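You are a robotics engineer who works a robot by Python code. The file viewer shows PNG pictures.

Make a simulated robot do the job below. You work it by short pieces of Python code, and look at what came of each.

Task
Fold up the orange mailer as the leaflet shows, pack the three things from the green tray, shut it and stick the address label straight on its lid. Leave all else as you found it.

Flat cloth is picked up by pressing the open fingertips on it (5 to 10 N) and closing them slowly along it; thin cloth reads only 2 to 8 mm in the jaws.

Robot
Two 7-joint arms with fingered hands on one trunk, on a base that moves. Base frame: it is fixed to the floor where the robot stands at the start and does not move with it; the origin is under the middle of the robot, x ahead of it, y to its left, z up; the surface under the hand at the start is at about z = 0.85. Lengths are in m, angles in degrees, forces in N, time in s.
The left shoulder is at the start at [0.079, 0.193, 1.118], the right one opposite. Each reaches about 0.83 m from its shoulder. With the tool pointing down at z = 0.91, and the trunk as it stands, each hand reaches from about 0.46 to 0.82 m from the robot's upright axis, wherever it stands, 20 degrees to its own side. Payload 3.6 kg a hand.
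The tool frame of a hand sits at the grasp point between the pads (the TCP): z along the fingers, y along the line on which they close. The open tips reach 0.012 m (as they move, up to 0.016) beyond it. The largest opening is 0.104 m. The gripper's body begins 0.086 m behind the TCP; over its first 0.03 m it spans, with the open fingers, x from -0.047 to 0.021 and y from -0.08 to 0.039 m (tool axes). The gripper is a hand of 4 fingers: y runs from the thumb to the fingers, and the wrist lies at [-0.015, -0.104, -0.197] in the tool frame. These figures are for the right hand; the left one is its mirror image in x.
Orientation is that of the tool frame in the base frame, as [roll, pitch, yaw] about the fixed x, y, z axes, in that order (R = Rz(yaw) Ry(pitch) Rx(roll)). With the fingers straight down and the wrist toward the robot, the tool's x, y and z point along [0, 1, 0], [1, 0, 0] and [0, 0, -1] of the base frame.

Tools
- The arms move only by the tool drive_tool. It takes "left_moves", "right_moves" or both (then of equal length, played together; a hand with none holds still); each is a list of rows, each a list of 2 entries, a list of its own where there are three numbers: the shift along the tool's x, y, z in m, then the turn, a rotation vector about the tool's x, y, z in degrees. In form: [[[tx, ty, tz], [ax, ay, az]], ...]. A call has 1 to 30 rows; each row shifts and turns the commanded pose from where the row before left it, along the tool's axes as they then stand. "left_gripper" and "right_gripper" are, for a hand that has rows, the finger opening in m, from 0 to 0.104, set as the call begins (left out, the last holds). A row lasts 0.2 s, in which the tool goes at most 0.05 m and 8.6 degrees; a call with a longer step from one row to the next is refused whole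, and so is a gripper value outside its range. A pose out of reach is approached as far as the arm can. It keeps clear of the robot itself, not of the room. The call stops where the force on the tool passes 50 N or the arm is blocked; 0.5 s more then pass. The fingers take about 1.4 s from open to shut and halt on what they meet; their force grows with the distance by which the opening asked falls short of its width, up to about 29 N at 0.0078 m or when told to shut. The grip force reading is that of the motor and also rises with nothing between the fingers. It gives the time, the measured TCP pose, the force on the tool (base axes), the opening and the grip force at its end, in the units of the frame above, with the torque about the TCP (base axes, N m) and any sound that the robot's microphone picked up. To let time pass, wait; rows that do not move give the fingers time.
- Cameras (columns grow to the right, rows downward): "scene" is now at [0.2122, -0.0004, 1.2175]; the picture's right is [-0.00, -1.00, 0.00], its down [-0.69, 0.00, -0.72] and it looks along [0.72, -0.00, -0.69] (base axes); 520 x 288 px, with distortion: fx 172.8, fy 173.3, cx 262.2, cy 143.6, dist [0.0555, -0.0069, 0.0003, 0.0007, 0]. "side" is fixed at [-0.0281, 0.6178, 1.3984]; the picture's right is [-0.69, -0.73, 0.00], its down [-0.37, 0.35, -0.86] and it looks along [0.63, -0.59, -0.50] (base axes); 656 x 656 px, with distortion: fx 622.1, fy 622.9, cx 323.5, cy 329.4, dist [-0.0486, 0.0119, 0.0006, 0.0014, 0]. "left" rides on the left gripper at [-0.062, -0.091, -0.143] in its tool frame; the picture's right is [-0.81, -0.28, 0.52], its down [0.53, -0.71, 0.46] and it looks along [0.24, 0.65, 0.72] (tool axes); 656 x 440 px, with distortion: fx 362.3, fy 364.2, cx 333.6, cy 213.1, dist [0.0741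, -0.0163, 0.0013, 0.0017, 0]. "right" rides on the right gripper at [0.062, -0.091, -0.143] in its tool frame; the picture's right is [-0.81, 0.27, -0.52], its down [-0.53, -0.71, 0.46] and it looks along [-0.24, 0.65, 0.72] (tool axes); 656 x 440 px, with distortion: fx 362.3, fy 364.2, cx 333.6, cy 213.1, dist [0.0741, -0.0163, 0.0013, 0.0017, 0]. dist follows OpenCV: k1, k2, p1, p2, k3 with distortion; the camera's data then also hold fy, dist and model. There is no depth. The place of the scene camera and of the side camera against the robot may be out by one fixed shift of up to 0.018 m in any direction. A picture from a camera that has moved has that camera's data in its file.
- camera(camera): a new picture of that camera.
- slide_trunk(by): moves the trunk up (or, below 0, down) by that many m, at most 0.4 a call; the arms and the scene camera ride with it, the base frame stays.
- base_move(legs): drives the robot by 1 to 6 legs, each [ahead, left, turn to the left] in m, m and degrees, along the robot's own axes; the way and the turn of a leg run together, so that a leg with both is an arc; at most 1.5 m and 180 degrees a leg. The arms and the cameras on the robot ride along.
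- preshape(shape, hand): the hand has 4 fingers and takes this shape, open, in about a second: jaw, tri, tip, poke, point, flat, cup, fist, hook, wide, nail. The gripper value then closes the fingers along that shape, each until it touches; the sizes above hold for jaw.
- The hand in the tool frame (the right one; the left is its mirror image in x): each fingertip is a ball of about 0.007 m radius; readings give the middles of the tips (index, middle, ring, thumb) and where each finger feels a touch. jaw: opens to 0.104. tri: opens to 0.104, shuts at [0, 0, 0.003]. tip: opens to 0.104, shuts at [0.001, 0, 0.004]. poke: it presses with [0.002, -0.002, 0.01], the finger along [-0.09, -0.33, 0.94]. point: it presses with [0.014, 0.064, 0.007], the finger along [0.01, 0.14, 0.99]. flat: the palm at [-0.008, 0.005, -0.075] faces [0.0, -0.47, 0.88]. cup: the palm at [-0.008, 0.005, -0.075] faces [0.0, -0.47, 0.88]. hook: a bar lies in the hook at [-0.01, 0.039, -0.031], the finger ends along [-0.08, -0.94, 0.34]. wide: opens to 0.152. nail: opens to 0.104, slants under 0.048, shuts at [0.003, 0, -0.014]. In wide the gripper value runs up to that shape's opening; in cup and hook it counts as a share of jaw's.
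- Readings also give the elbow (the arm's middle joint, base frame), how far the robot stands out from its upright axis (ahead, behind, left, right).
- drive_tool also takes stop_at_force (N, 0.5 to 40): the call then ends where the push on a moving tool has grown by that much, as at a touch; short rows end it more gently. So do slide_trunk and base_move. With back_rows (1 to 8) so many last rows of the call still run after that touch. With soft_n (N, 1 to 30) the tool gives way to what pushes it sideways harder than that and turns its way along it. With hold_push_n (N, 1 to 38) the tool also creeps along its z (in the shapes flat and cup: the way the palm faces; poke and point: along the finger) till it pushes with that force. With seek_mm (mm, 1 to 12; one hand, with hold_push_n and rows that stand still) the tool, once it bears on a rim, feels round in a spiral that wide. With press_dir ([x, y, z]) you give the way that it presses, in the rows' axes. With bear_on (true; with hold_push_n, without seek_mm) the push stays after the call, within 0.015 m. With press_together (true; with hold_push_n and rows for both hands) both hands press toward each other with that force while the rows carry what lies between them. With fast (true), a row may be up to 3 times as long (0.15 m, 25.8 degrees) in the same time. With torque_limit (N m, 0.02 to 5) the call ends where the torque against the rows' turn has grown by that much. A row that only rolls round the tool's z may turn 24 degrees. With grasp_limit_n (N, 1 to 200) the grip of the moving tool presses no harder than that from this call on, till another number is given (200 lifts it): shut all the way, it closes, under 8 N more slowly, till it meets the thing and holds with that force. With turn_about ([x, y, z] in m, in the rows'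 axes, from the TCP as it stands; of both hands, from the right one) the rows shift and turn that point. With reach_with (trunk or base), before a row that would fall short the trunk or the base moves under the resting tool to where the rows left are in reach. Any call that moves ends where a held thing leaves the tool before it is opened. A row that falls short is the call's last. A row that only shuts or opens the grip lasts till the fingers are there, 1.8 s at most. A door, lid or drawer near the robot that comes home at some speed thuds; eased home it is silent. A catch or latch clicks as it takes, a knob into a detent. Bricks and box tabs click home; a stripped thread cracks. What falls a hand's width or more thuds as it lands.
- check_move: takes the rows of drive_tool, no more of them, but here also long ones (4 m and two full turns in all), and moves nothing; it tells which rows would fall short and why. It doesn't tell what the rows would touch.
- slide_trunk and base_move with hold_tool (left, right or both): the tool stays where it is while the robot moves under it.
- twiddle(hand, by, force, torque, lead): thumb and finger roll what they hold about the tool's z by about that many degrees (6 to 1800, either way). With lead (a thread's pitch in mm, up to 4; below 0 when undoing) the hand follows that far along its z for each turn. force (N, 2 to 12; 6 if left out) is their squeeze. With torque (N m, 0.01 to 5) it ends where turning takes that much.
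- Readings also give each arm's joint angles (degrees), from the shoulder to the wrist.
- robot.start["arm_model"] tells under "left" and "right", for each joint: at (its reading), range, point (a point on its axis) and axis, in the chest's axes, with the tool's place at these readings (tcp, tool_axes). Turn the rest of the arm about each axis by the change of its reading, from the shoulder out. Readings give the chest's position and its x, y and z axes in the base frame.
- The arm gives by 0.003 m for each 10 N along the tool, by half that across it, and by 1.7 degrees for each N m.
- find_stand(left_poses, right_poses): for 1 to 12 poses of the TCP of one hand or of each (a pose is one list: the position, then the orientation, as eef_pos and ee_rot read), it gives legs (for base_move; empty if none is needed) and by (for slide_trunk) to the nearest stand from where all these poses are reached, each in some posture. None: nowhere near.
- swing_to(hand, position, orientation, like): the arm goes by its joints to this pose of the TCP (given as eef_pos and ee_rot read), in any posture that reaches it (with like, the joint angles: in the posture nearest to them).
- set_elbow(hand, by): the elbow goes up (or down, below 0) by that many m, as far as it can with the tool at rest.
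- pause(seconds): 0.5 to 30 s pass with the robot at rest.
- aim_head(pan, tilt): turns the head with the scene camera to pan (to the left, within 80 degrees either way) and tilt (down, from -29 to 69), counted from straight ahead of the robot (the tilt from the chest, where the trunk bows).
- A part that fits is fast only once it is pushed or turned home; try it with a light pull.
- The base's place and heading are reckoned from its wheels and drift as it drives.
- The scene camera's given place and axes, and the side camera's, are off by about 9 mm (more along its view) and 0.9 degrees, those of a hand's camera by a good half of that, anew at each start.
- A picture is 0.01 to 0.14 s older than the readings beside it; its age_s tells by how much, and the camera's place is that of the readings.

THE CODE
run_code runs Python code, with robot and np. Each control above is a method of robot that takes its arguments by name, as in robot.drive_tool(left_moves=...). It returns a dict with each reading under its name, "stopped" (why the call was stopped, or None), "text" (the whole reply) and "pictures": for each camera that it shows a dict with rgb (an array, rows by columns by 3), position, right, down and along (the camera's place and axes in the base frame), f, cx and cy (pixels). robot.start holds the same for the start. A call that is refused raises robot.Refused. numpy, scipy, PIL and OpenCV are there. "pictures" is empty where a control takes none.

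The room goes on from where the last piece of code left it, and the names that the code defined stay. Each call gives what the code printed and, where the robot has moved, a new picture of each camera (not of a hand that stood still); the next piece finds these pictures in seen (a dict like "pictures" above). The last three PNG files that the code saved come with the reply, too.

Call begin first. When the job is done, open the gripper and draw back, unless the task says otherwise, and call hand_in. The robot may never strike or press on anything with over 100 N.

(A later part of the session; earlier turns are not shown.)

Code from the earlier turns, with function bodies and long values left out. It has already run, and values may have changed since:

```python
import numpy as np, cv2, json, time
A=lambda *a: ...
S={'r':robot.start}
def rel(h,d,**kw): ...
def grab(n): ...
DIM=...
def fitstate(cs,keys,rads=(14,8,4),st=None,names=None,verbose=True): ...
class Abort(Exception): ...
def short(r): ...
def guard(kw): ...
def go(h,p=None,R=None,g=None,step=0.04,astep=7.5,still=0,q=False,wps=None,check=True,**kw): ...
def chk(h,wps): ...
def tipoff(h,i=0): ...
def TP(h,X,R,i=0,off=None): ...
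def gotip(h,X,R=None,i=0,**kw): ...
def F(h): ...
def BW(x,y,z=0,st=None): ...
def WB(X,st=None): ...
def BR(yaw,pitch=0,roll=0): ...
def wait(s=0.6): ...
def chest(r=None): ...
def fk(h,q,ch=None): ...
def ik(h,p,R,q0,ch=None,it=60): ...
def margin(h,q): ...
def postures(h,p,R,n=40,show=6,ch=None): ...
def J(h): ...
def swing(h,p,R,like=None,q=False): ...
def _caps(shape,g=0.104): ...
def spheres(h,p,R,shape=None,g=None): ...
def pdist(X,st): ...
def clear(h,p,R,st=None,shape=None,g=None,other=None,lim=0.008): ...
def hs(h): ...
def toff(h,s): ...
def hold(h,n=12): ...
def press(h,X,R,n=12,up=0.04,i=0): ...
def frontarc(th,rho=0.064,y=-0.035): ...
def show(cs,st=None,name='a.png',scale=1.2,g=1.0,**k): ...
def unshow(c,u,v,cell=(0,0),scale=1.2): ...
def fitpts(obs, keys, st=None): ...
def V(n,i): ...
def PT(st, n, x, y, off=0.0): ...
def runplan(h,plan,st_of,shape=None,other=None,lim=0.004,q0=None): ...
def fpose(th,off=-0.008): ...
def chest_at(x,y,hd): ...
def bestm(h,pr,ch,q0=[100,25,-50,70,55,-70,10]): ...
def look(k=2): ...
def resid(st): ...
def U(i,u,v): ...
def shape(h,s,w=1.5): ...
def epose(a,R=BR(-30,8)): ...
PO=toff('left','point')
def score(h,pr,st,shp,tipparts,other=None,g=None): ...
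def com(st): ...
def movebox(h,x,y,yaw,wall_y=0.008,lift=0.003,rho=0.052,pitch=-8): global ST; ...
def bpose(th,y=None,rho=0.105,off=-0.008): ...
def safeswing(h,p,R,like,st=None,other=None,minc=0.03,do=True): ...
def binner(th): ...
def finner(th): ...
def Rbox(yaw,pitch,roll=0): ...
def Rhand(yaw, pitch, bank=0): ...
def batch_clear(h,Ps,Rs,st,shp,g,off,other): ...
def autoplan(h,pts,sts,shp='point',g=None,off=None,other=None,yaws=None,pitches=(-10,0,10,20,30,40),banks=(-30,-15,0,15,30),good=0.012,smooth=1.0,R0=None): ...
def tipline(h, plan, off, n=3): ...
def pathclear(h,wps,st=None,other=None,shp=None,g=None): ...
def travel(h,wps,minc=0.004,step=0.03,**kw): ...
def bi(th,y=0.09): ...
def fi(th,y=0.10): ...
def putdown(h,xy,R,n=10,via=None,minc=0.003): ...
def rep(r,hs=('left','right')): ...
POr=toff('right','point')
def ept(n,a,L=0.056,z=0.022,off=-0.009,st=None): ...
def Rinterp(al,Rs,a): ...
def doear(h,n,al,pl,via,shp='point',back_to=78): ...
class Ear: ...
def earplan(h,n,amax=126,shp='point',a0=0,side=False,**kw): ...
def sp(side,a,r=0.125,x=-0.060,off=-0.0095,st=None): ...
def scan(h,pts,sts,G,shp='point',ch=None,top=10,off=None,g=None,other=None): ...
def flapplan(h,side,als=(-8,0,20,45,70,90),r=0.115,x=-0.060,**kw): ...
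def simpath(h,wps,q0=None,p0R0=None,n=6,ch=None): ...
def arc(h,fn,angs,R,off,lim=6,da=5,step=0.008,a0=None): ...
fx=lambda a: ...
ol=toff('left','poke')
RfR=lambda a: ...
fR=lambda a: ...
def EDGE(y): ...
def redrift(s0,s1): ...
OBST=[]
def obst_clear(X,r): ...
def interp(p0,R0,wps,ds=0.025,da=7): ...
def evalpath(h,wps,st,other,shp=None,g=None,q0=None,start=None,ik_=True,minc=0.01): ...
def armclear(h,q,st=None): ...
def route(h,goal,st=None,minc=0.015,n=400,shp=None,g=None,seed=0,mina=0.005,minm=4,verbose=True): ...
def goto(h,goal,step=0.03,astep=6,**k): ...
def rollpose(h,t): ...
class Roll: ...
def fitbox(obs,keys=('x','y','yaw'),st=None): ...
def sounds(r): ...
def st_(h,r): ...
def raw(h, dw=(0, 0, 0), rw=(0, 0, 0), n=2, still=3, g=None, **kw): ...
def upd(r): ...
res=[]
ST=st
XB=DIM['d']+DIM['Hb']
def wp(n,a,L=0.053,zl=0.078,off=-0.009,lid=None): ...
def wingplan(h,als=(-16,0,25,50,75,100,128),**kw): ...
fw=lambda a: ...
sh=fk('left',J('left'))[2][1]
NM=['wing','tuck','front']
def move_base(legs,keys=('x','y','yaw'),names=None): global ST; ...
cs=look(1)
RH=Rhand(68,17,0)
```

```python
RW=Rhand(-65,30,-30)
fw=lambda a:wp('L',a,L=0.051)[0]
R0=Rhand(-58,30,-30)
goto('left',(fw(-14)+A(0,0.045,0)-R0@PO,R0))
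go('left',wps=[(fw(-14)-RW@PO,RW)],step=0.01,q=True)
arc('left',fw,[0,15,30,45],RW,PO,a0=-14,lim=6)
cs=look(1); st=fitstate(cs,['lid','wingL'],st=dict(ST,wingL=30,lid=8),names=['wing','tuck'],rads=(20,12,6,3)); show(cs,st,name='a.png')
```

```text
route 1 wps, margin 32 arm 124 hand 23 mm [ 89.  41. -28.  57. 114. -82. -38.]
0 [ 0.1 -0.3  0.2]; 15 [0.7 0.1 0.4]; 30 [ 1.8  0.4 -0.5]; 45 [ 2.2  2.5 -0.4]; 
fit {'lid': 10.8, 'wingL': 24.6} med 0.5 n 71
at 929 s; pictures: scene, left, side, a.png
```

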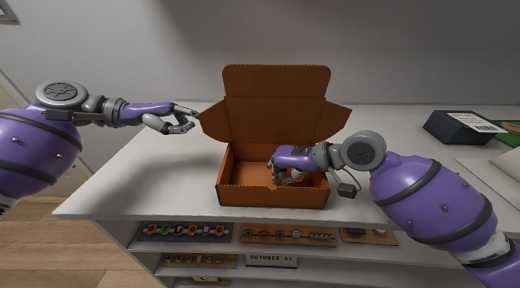

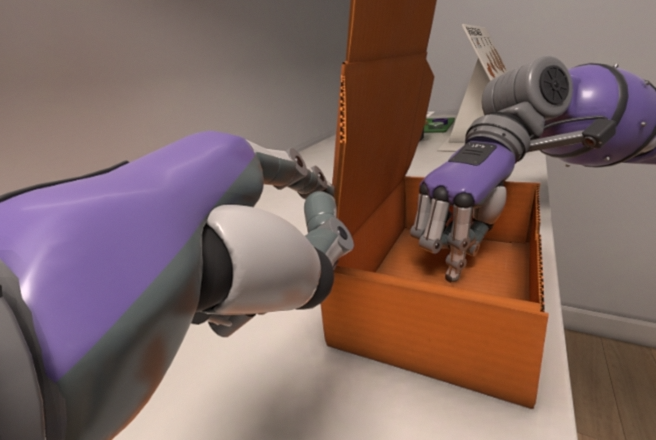

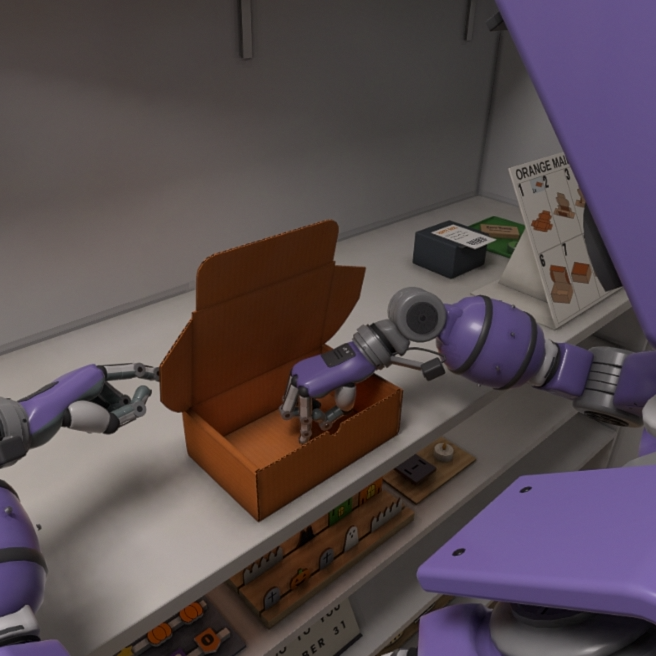

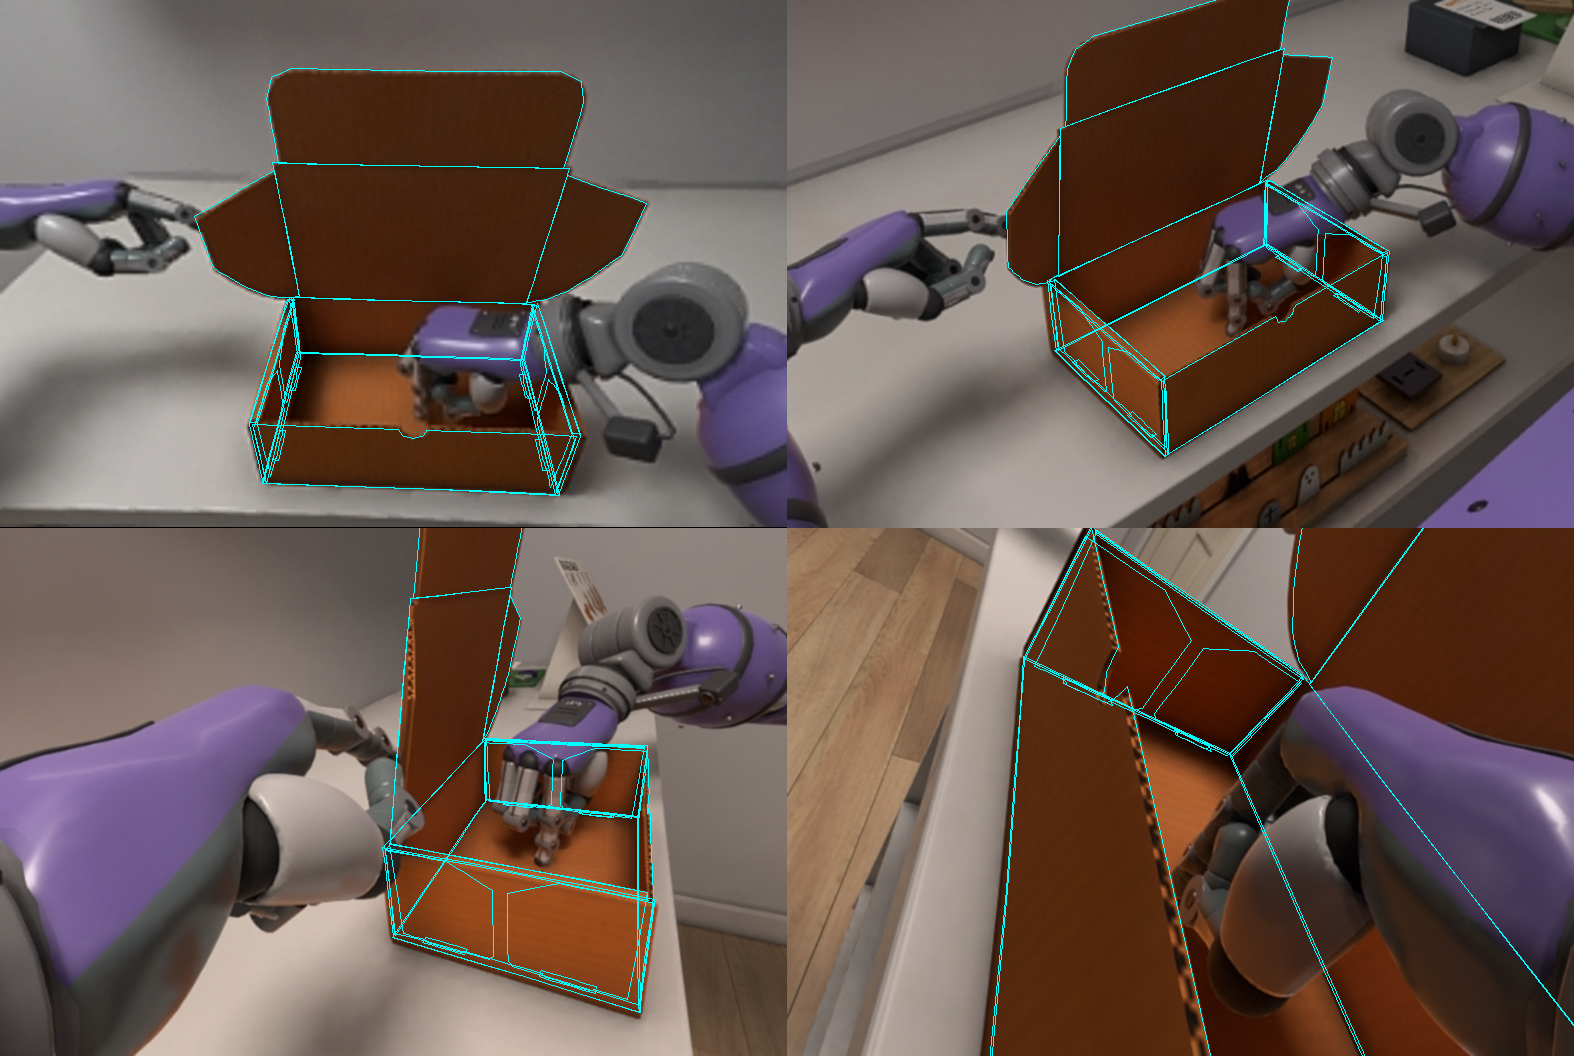

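```python
fw=lambda a:wp('L',a,L=0.051,lid=np.interp(a,[30,60,90,128],[10,7,4,1]))[0]
arc('left',fw,[45,60,80,100],RW,PO,a0=30,lim=6)
cs=look(1); st=fitstate(cs,['lid','wingL'],st=dict(ST,wingL=95,lid=4),names=['wing','tuck'],rads=(20,12,6,3)); show(cs,st,name='a.png')
```

```text
45 [2.4 1.5 1.1]; 60 [2.6 3.1 0.5]; 80 [ 1.6  2.2 -0.2]; 100 [ 0.4  1.7 -0. ]; 
fit {'lid': 6.6, 'wingL': 96.6} med 0.32 n 74
at 936 s; pictures: scene, left, side, a.png
```

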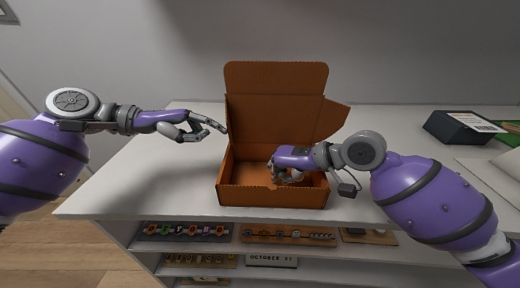

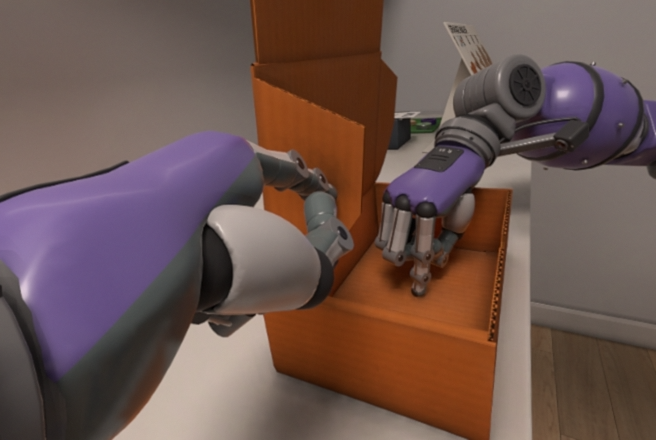

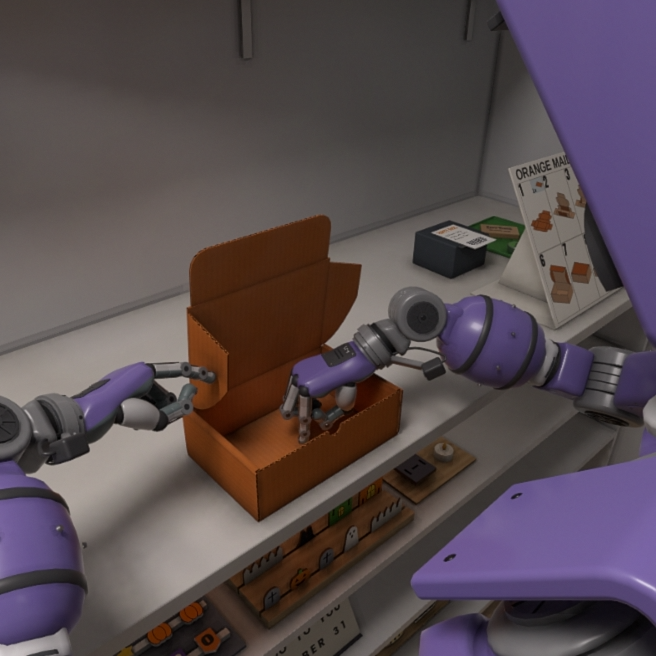

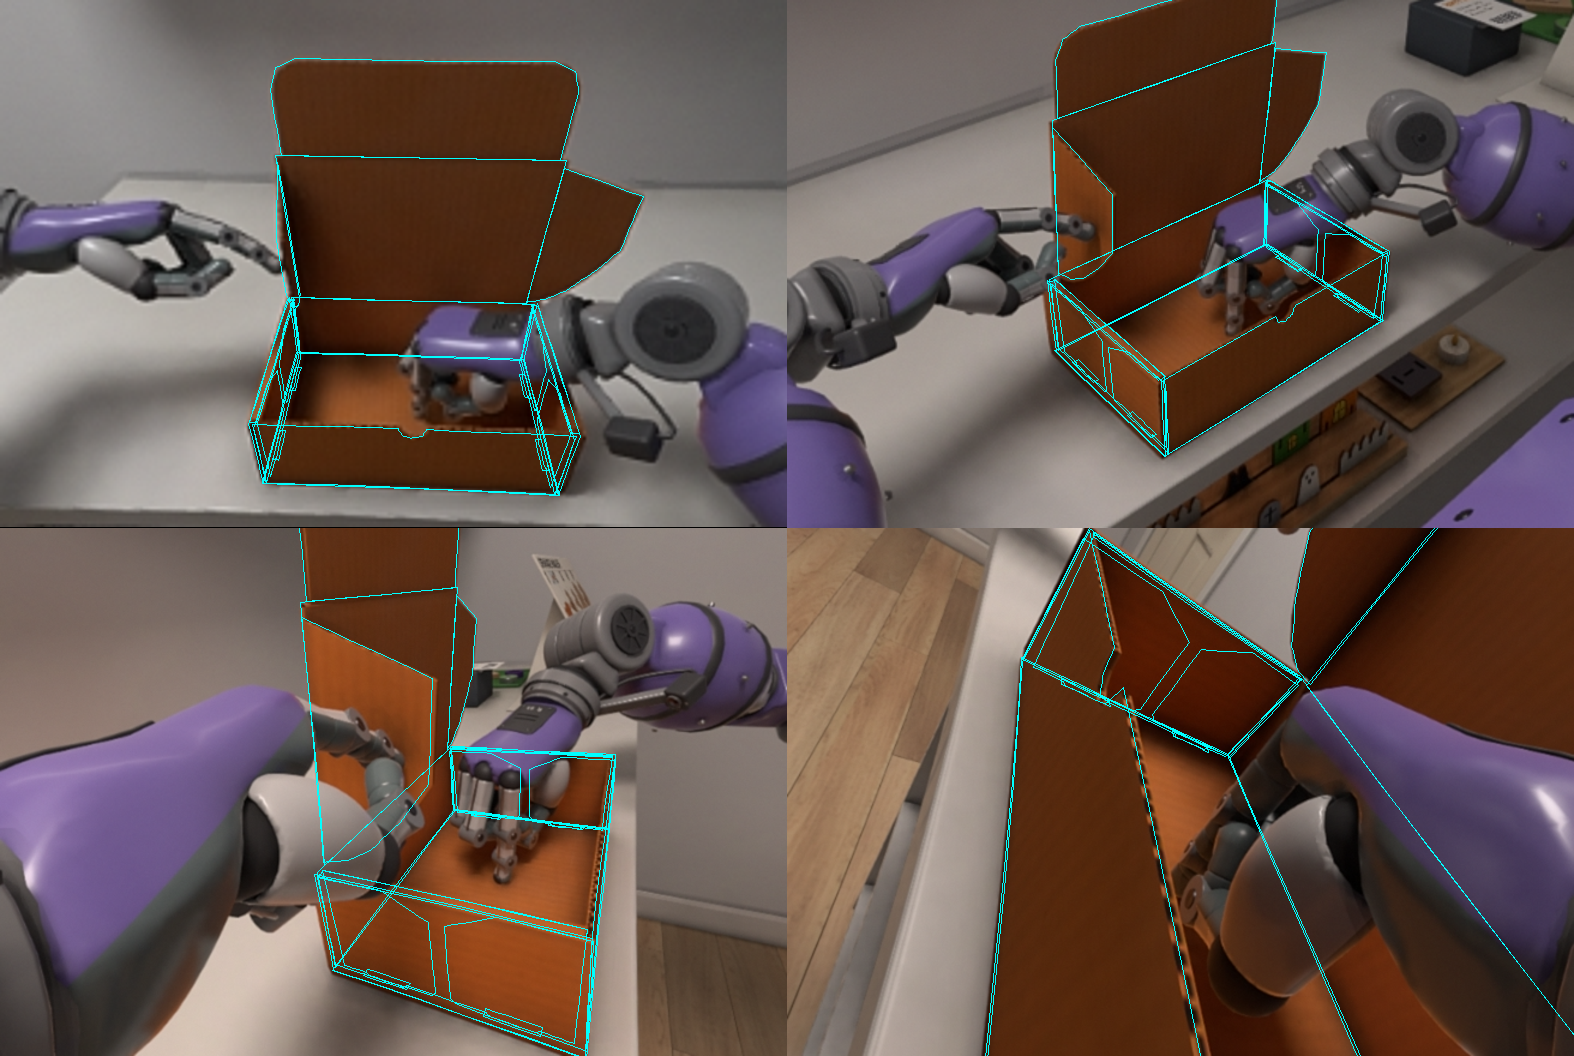

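```python
fw=lambda a:wp('L',a,L=0.051,lid=np.interp(a,[100,130],[4,0]))[0]
arc('left',fw,[115,131],RW,PO,a0=100,lim=6); wait(1.5)
cs=look(1); st=fitstate(cs,['lid','wingL'],st=dict(ST,wingL=128,lid=2),names=['wing','tuck'],rads=(12,6,3))
arc('left',fw,[100,78],RW,PO,a0=131,lim=6)
rel('left',(-0.03,0.08,0.01),step=0.015,q=True)
cs=look(1); st=fitstate(cs,['lid','wingL','x','y','yaw'],st=dict(ST,wingL=92,lid=2),names=NM,rads=(12,6,3)); show(cs,st,name='a.png')
```

```text
115 [-0.1  2.2  0.2]; 131 [-0.4  2.4  0.1]; 
fit {'lid': -0.0, 'wingL': 130.2} med 0.51 n 73
100 [-0.3  0.2  0.3]; 78 [ 0.1 -0.3  0. ]; 
fit {'lid': 1.9, 'wingL': 93.0, 'x': 0.4676, 'y': 0.1913, 'yaw': -2.2} med 0.35 n 92
at 946 s; pictures: scene, left, side, a.png
```

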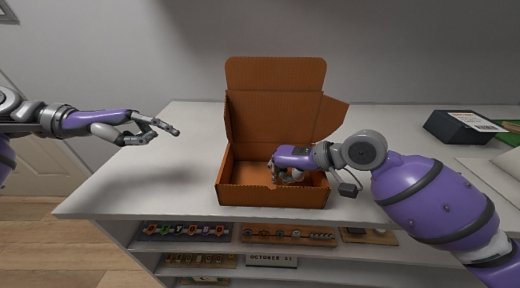

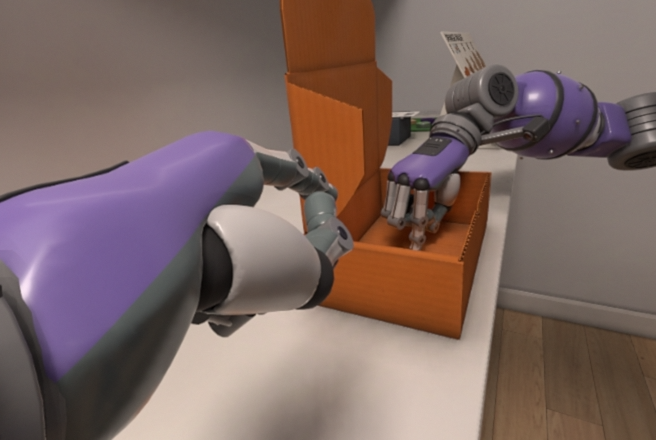

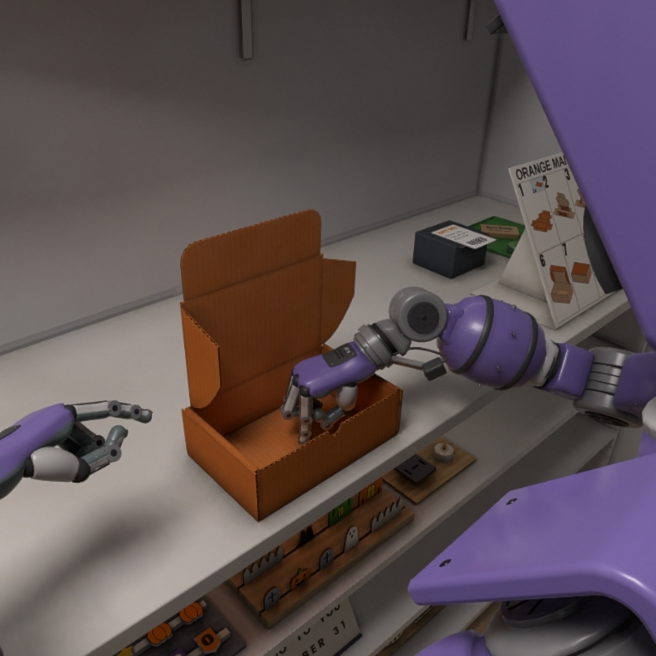

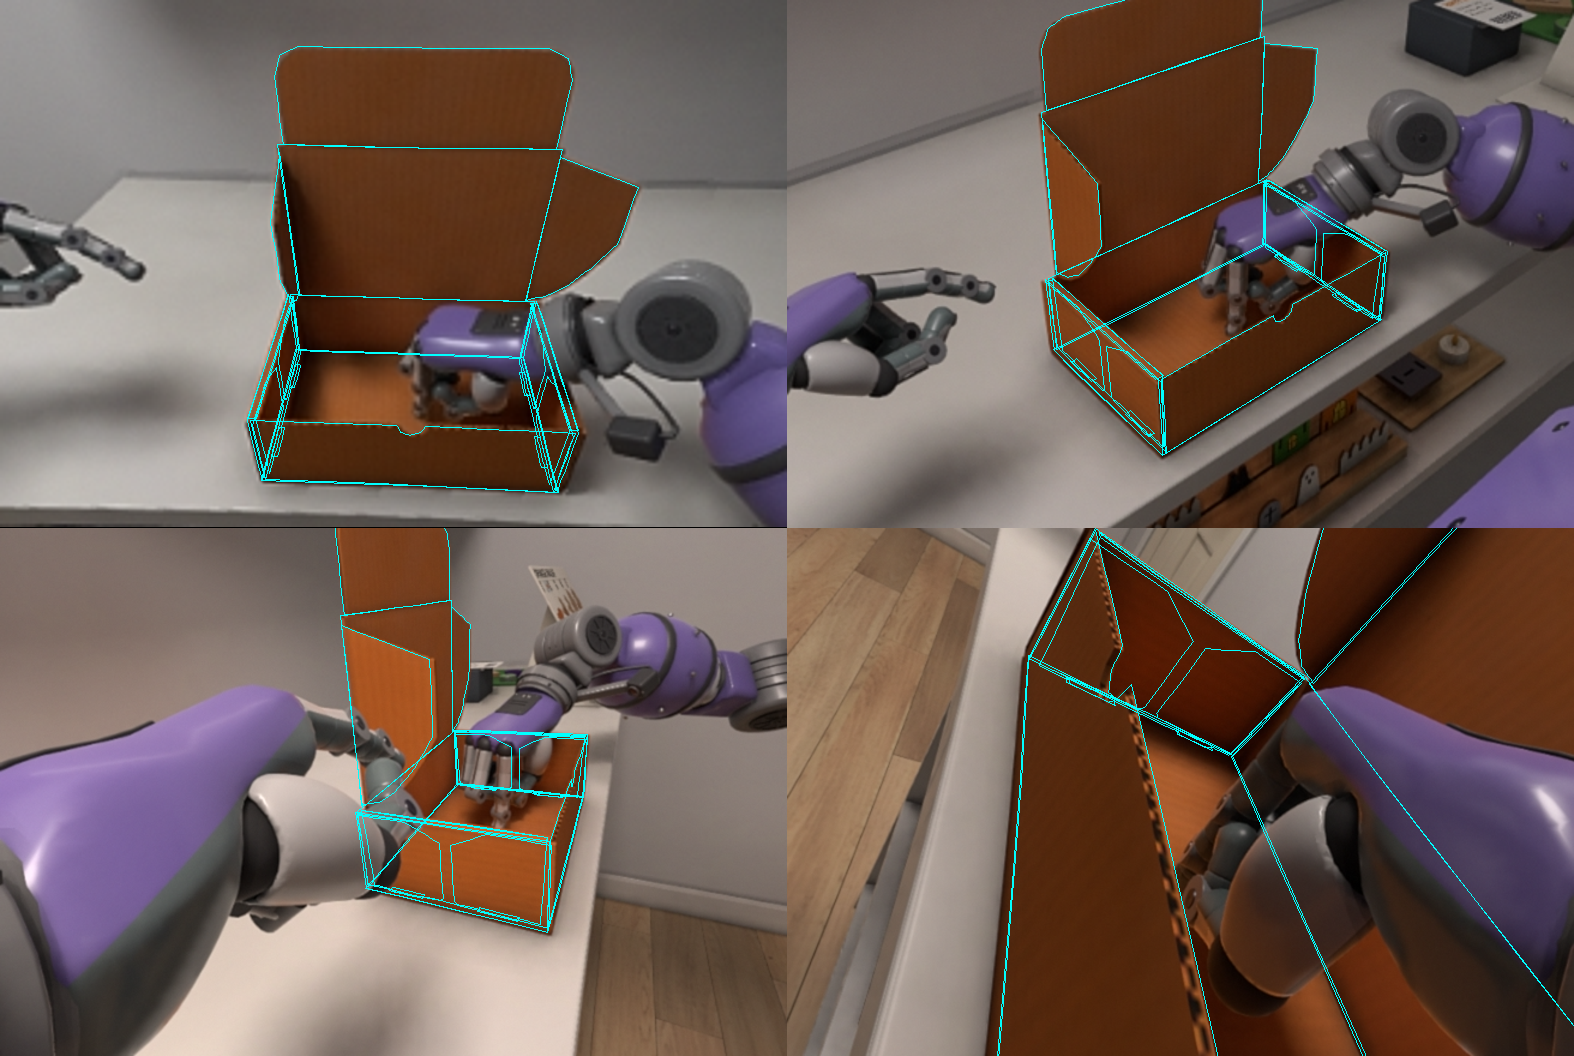

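```python
ST=dict(st,x=0.4665)
rel('right',(0,0,0.02),step=0.008,q=True)
goto('right',(BW(-0.04,-0.30,0.17),Rhand(62,25,10)))
shape('right','point',0.3); shape('left','poke',1.5)
res=[]
for hy in (0.0,0.01):
  for ypb in [(y,p,b) for y in (-60,-50,-40,-30) for p in (17,) for b in (-8,0,8,15)]:
    R=Rhand(*ypb); p=BW(-0.005,hy,0.007)-R@ol
    c=batch_clear('left',p[None],R[None],dict(ST,lid=12),'poke',None,ol,None)[0]
    q,e=ik('left',p,R,A(100,25,-50,70,55,-70,10)); res.append((round(margin('left',q)) if e<1e-3 else -99,round(c*1000),round(armclear('left',q,dict(ST,lid=12))*1000),hy,ypb))
res.sort(key=lambda k:-(min(k[0],25)+3*min(k[1],11)+min(k[2],40))); print(res[:6])
RH=Rhand(-50,17,0)
goto('left',TP('left',BW(-0.005,0.005,0.05),RH))
putdown('left',(-0.005,0.005),RH,24,via=[])
```

```text
route 2 wps, margin 32 arm 79 hand 20 mm [ 66.  65.  -6.  90. 119. -82. -40.]
Traceback (most recent call last):
  File "code155", line 4, in <module>
    shape('right','point',0.3); shape('left','poke',1.5)
    ~~~~~^^^^^^^^^^^^^^^^^^^^^
  File "code47", line 5, in shape
    if w: wait(w)
          ~~~~^^^
Refused: 0.3 is not a number from 0.5 to 30
at 952 s; pictures: scene, right, side
```

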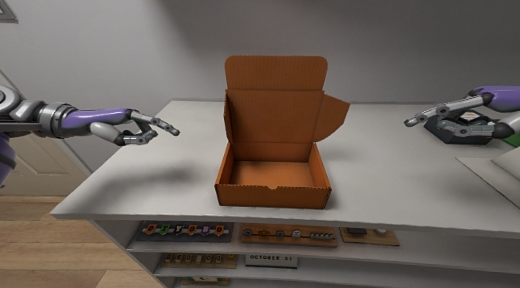

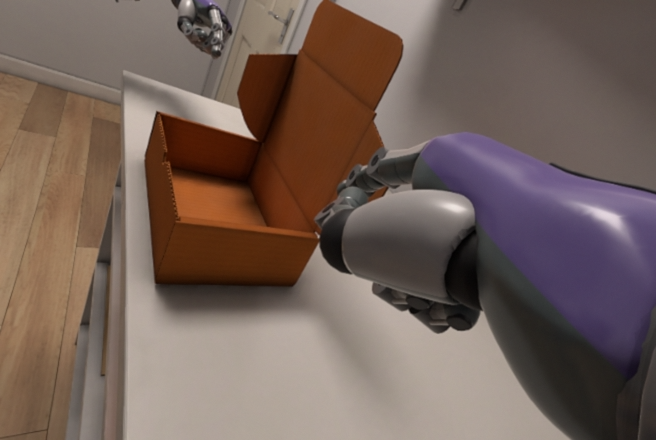

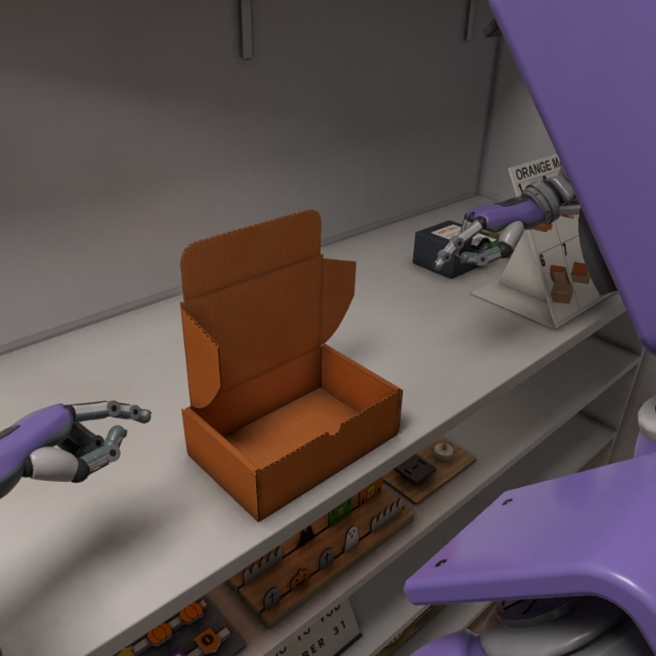

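```python
OBST[:]=[(A(0.465,-0.57,0.98),A(0.115,0.21,0.135)),(A(0.675,-0.46,0.885),A(0.08,0.07,0.04))]
shape('left','poke',1.5)
cs=look(1); ST=fitstate(cs,['lid','wingL','x','y','yaw'],st=ST,names=NM,rads=(6,3))
res=[]
for hy in (0.0,0.01):
  for ypb in [(y,p,b) for y in (-60,-50,-40,-30) for p in (17,) for b in (-8,0,8,15)]:
    R=Rhand(*ypb); p=BW(-0.005,hy,0.007)-R@ol
    c=batch_clear('left',p[None],R[None],dict(ST,lid=12),'poke',None,ol,None)[0]
    q,e=ik('left',p,R,A(100,25,-50,70,55,-70,10)); res.append((round(margin('left',q)) if e<1e-3 else -99,round(c*1000),round(armclear('left',q,dict(ST,lid=12))*1000),hy,ypb))
res.sort(key=lambda k:-(min(k[0],25)+3*min(k[1],11)+min(k[2],40))); print(res[:6])
RH=Rhand(-52,17,0)
goto('left',TP('left',BW(-0.005,0.005,0.05),RH))
putdown('left',(-0.005,0.005),RH,24,via=[])
alW,plW=wingplan('right',yaws=range(45,106,10),pitches=(10,20,30,40,50),banks=(45,30,15,0),smooth=2)
print(S['r']['right_fingertips'])
```

```text
fit {'lid': 2.7, 'wingL': 93.4, 'x': 0.4702, 'y': 0.1908, 'yaw': -2.1} med 0.35 n 107
[(36, 12, 43, 0.0, (-60, 17, 8)), (33, 12, 55, 0.0, (-60, 17, 15)), (35, 12, 47, 0.0, (-50, 17, 0)), (32, 12, 56, 0.0, (-50, 17, 8)), (34, 12, 51, 0.0, (-40, 17, -8)), (31, 11, 56, 0.0, (-40, 17, 0))]
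route 3 wps, margin 26 arm 61 hand 15 mm [ 82.  33. -49. 109.  58. -60.   5.]
t 961.8 STOP: stopped in row 8 (left hand): the force on the tool changed by as much as was asked; the commanded p
  left [0.4659, 0.1976, 0.8624] [163.0, 0.2, 36.0] F [-0.5, -0.4, 1.1] w 0.0 g 0.1 [[-0.0039, 0.003, 0.011], None, None, None]
hold left [-0.7  1.3 23.1] [-0.0054  0.0035  0.0061]
(55, 30, 30) c44 m35 | (65, 30, 30) c9 m27 | (65, 30, 30) c8 m28 | (55, 20, 30) c12 m34 | (55, 20, 30) c13 m37 | (55, 20, 30) c13 m40 | (55, 20, 30) c13 m43 | (55, 20, 30) c13 m44
[[0.0142, 0.0624, -0.0003], [-0.0113, -0.0068, -0.0579], [-0.0244, -0.0095, -0.0629], [0.0178, 0.0306, -0.0269]]
at 964 s; pictures: scene, right, left, side
```

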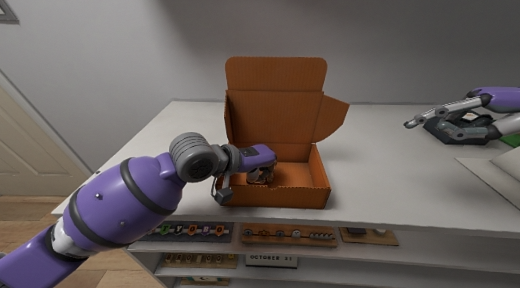

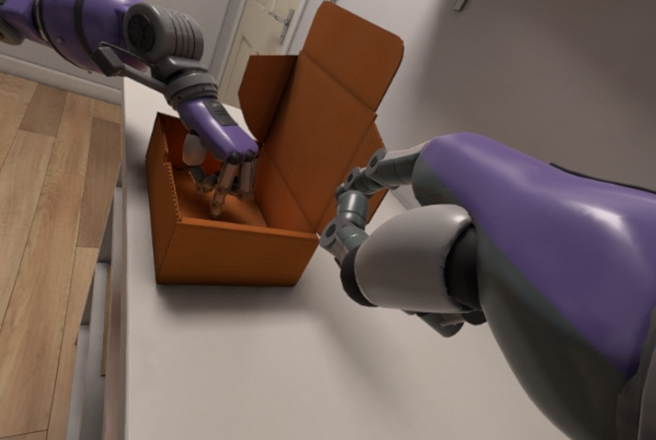

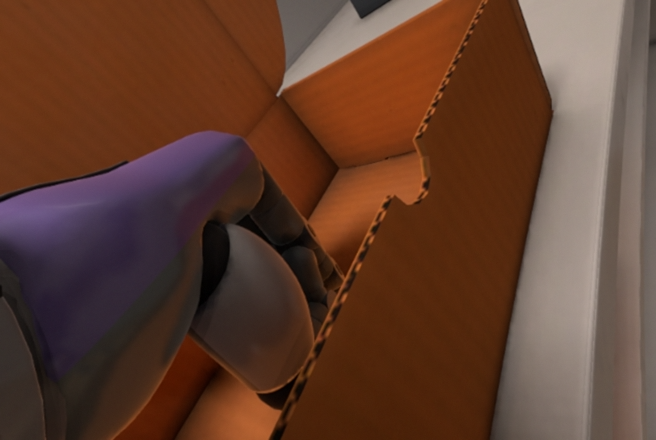

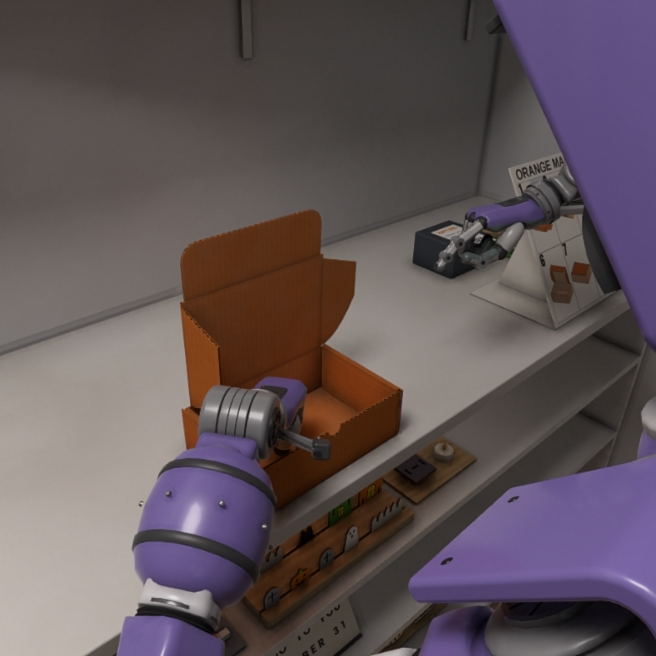

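```python
ST=dict(ST,x=0.467,lid=1.5)
RW=Rhand(64,28,30); R0=Rhand(58,30,30)
fw=lambda a:wp('R',a,L=0.051,lid=np.interp(a,[5,35,60,90,100,130],[1.5,9,7,4,4,0]))[0]
goto('right',(fw(-14)+A(0,-0.045,0)-R0@POr,R0))
go('right',wps=[(fw(-14)-RW@POr,RW)],step=0.01,q=True)
arc('right',fw,[0,15,30,45,60,80,100],RW,POr,a0=-14,lim=6)
cs=look(1); st=fitstate(cs,['lid','wingR'],st=dict(ST,wingR=95,lid=5),names=['wing','tuck'],rads=(20,12,6,3)); show(cs,st,name='a.png')
```

```text
route 1 wps, margin 31 arm 40 hand 25 mm [ 85.  44. -21.  59. 112. -84. -37.]
0 [-0.2 -0.3  0. ]; 15 [ 1.2 -0.5 -0.5]; 30 [ 2.6 -1.  -0.6]; 45 [ 2.6 -2.  -1. ]; 60 [ 1.6 -1.9 -0.8]; 80 [ 1.2 -1.9 -0. ]; 100 [-0.1 -1.7  0.4]; 
fit {'lid': 7.4, 'wingR': 98.8} med 0.43 n 62
at 977 s; pictures: scene, right, side, a.png
```

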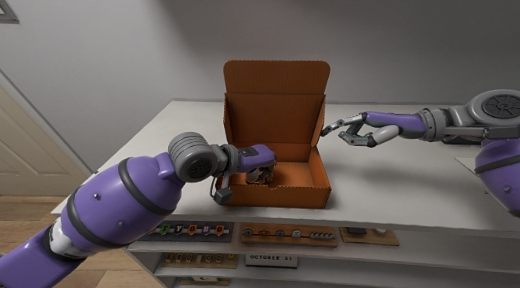

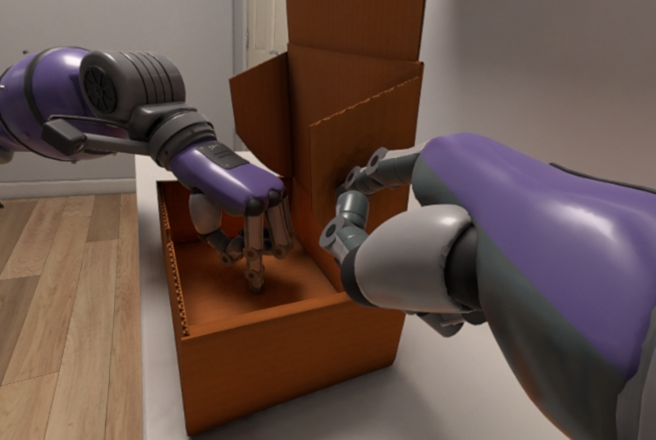

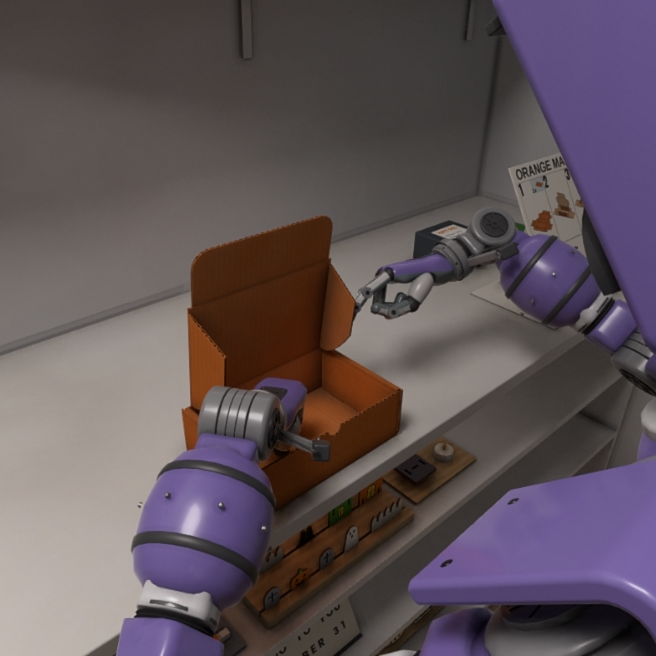

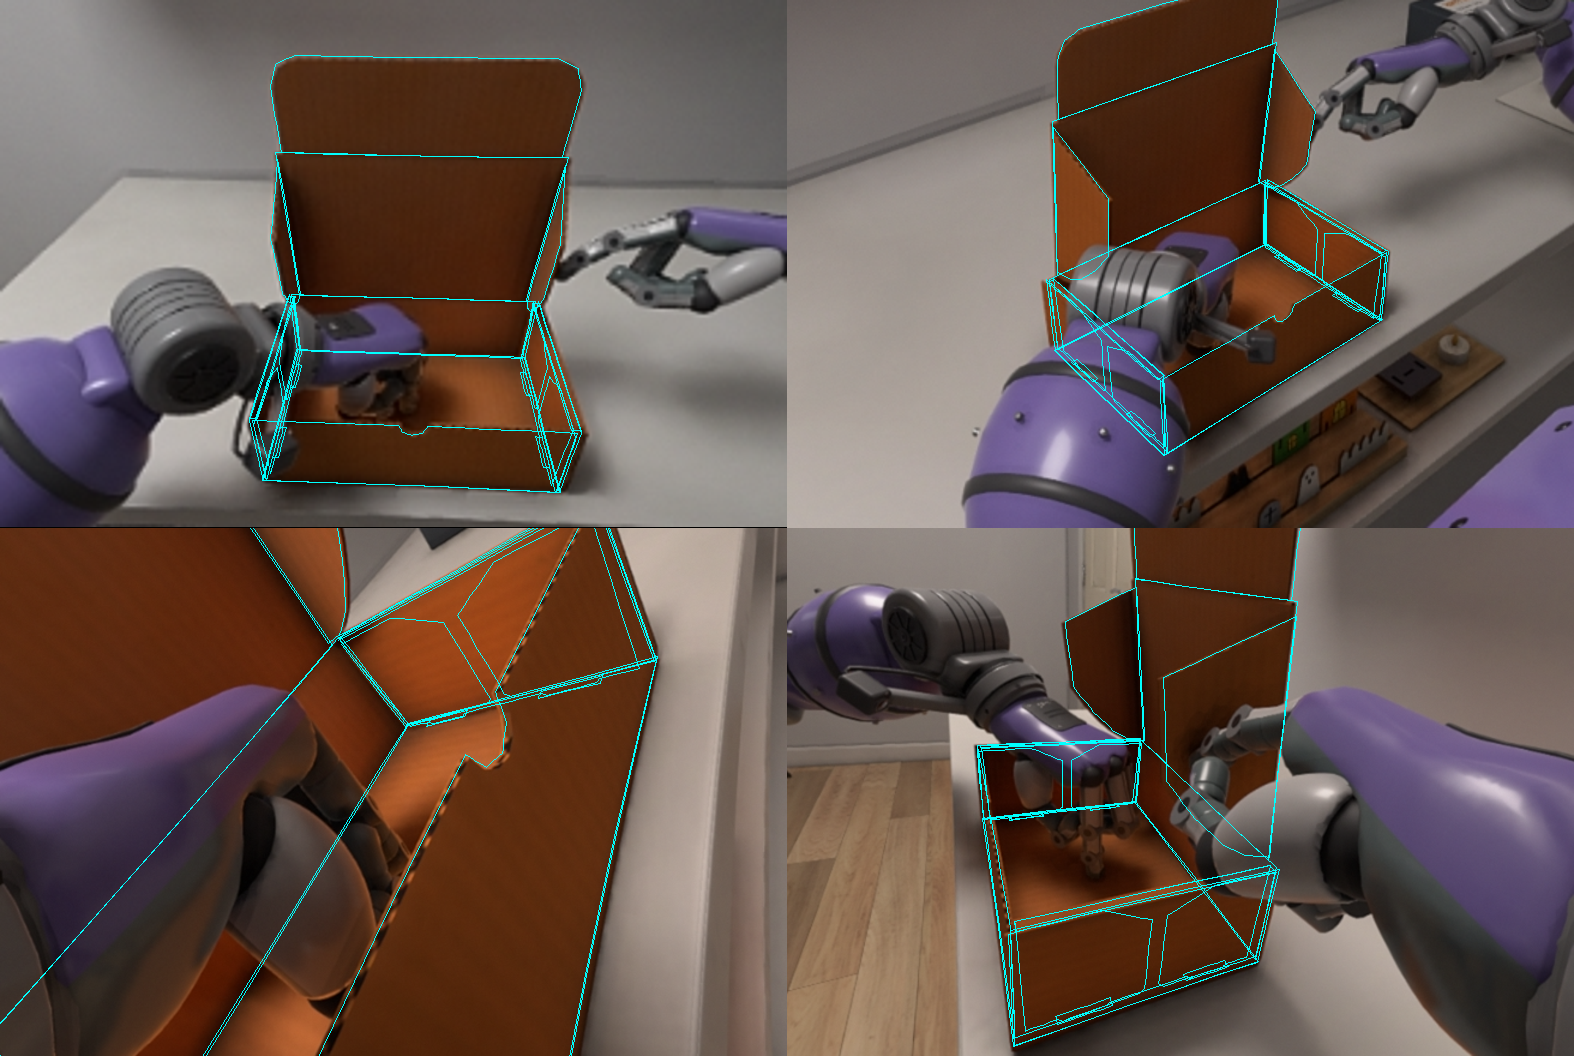

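```python
arc('right',fw,[115,131],RW,POr,a0=100,lim=6); wait(1.5)
arc('right',fw,[100,78],RW,POr,a0=131,lim=6)
rel('right',(-0.03,-0.07,0.01),step=0.015,q=True)
cs=look(1); st=fitstate(cs,['lid','wingL','wingR'],st=dict(ST,wingR=92,lid=2),names=NM,rads=(12,6,3)); show(cs,st,name='a.png'); ST=st
```

```text
115 [-0.4 -2.1 -0.2]; 131 [-1.  -2.2  0.4]; 
100 [-0.1 -0.3 -0.1]; 78 [ 0.1 -0.   0.1]; 
fit {'lid': 1.7, 'wingL': 92.2, 'wingR': 96.3} med 0.41 n 78
at 988 s; pictures: scene, right, side, a.png
```

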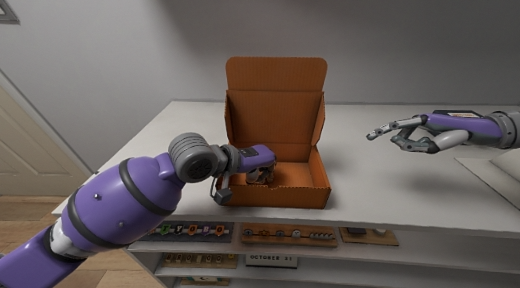

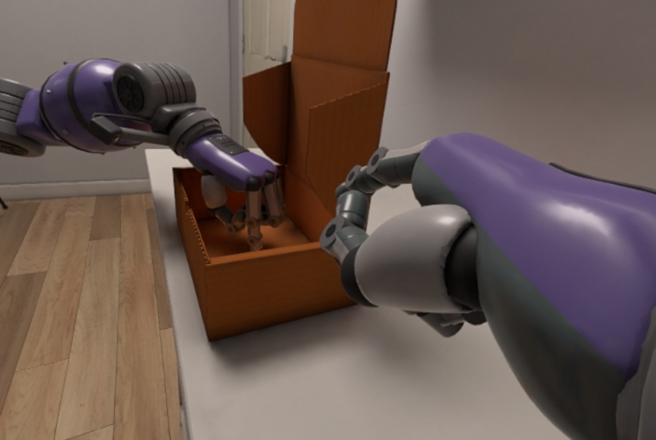

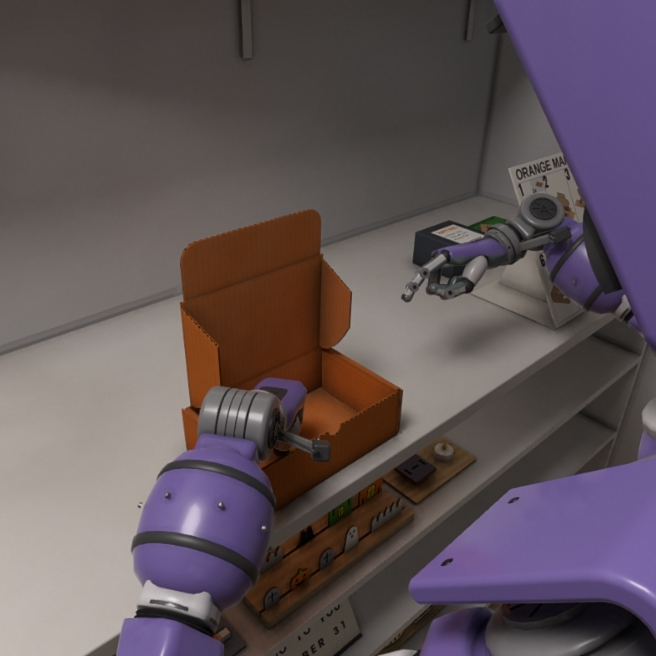

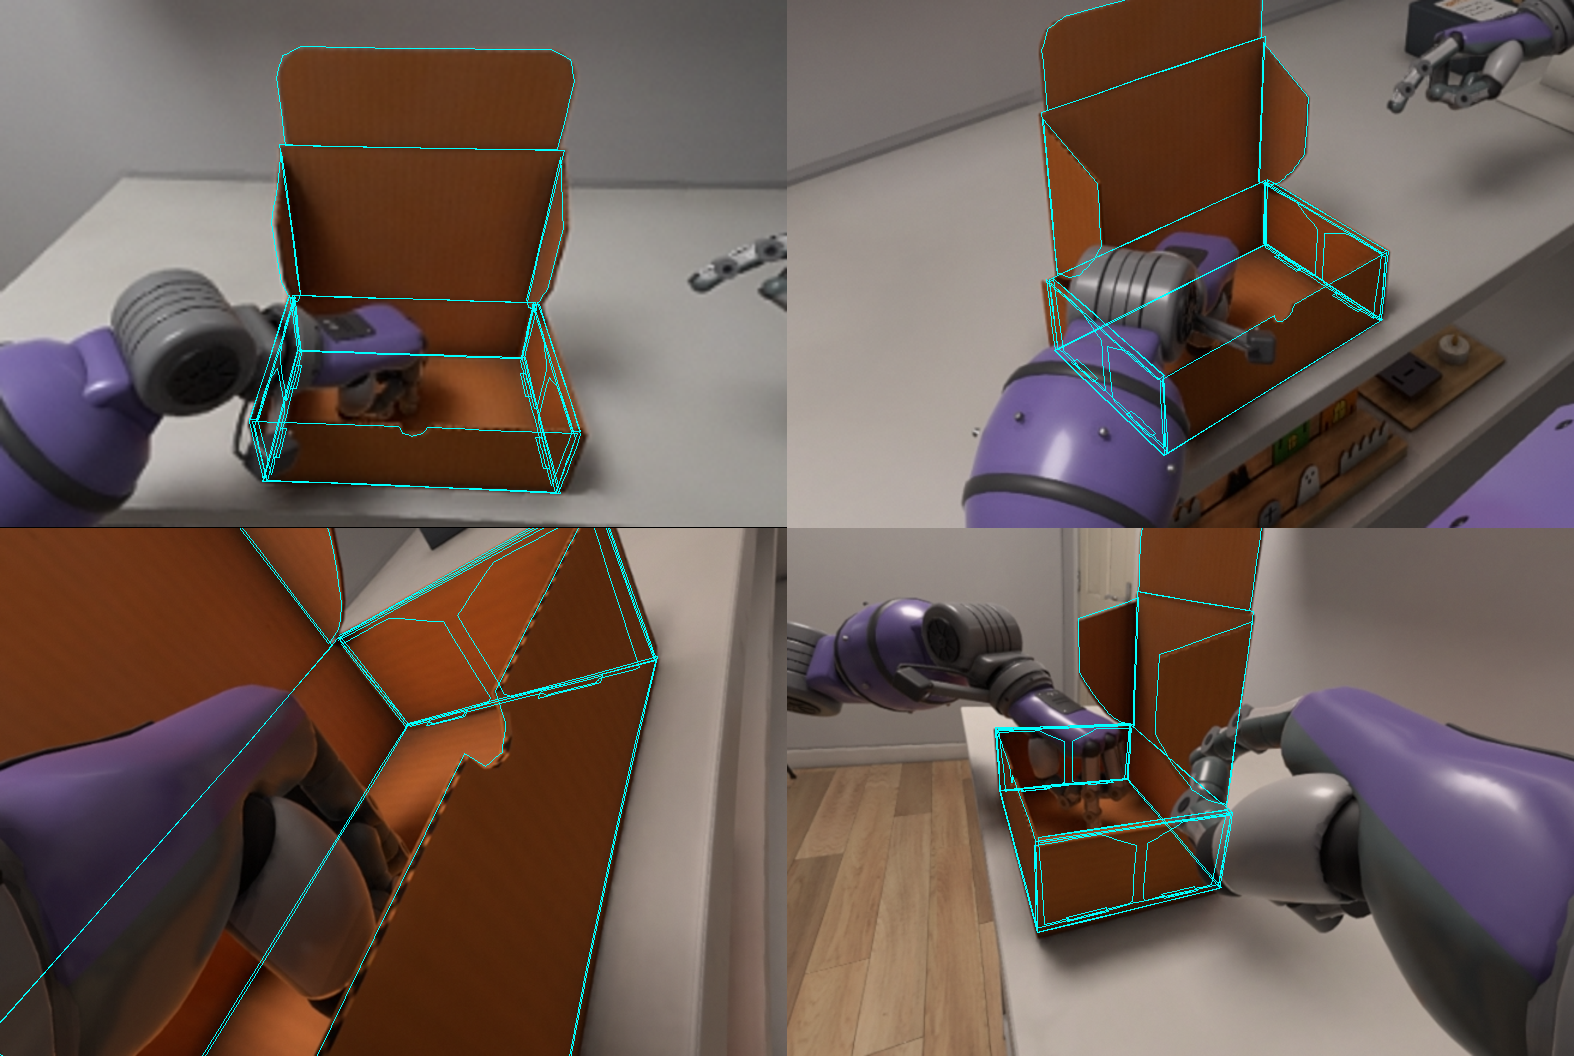

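```python
shape('right','jaw',0.5)
XL=XB+DIM['Ll']
def tuckpose(a,y=-0.06,r=0.058,lid=1.0,dp=None,yaw=0):
    st=dict(ST,tuck=a,lid=lid); X=PT(st,'tuck',XL+r,y,0.0)
    ph=np.interp(a,[0,40,120],[15,45,95]) if dp is None else a+dp
    R=Rhand(yaw,ph,0); return X-R@A(0,0,0.003),R,st
q=J('right'); q=A(100,25,-50,70,55,-70,10)
for a in (0,20,40,60,80,100,118):
    p,R,s_=tuckpose(a); q,e=ik('right',p,R,q)
    print(a,'m%d'%margin('right',q),'FAIL' if e>1e-3 else '',q.round(),[c for c in clear('right',p,R,s_,'jaw',0.003,other=hs('left'),lim=0.012) if not c.startswith('tuck')], [c for c in clear('right',p,R,s_,'jaw',0.003,lim=-0.002) if c.startswith('tuck')])
```

```text
0 m11  [ 118.   23.  -49.   98.   40. -104.   51.] [] []
20 m14  [ 112.   29.  -53.  116.   28. -101.   58.] [] []
40 m15  [106.  34. -59. 129.  10. -97.  65.] [] []
60 m9  [100.  37. -67. 135. -11. -93.  71.] [] []
80 m9  [ 94.  39. -75. 134. -35. -89.  78.] [] []
100 m16  [ 88.  40. -82. 127. -58. -85.  88.] ['OTHER/cam 8'] []
118 m27  [ 85.  38. -85. 116. -75. -85.  99.] ['wingR/ring 8'] ['tuck/thtip -3']
at 990 s; pictures: scene, side
```

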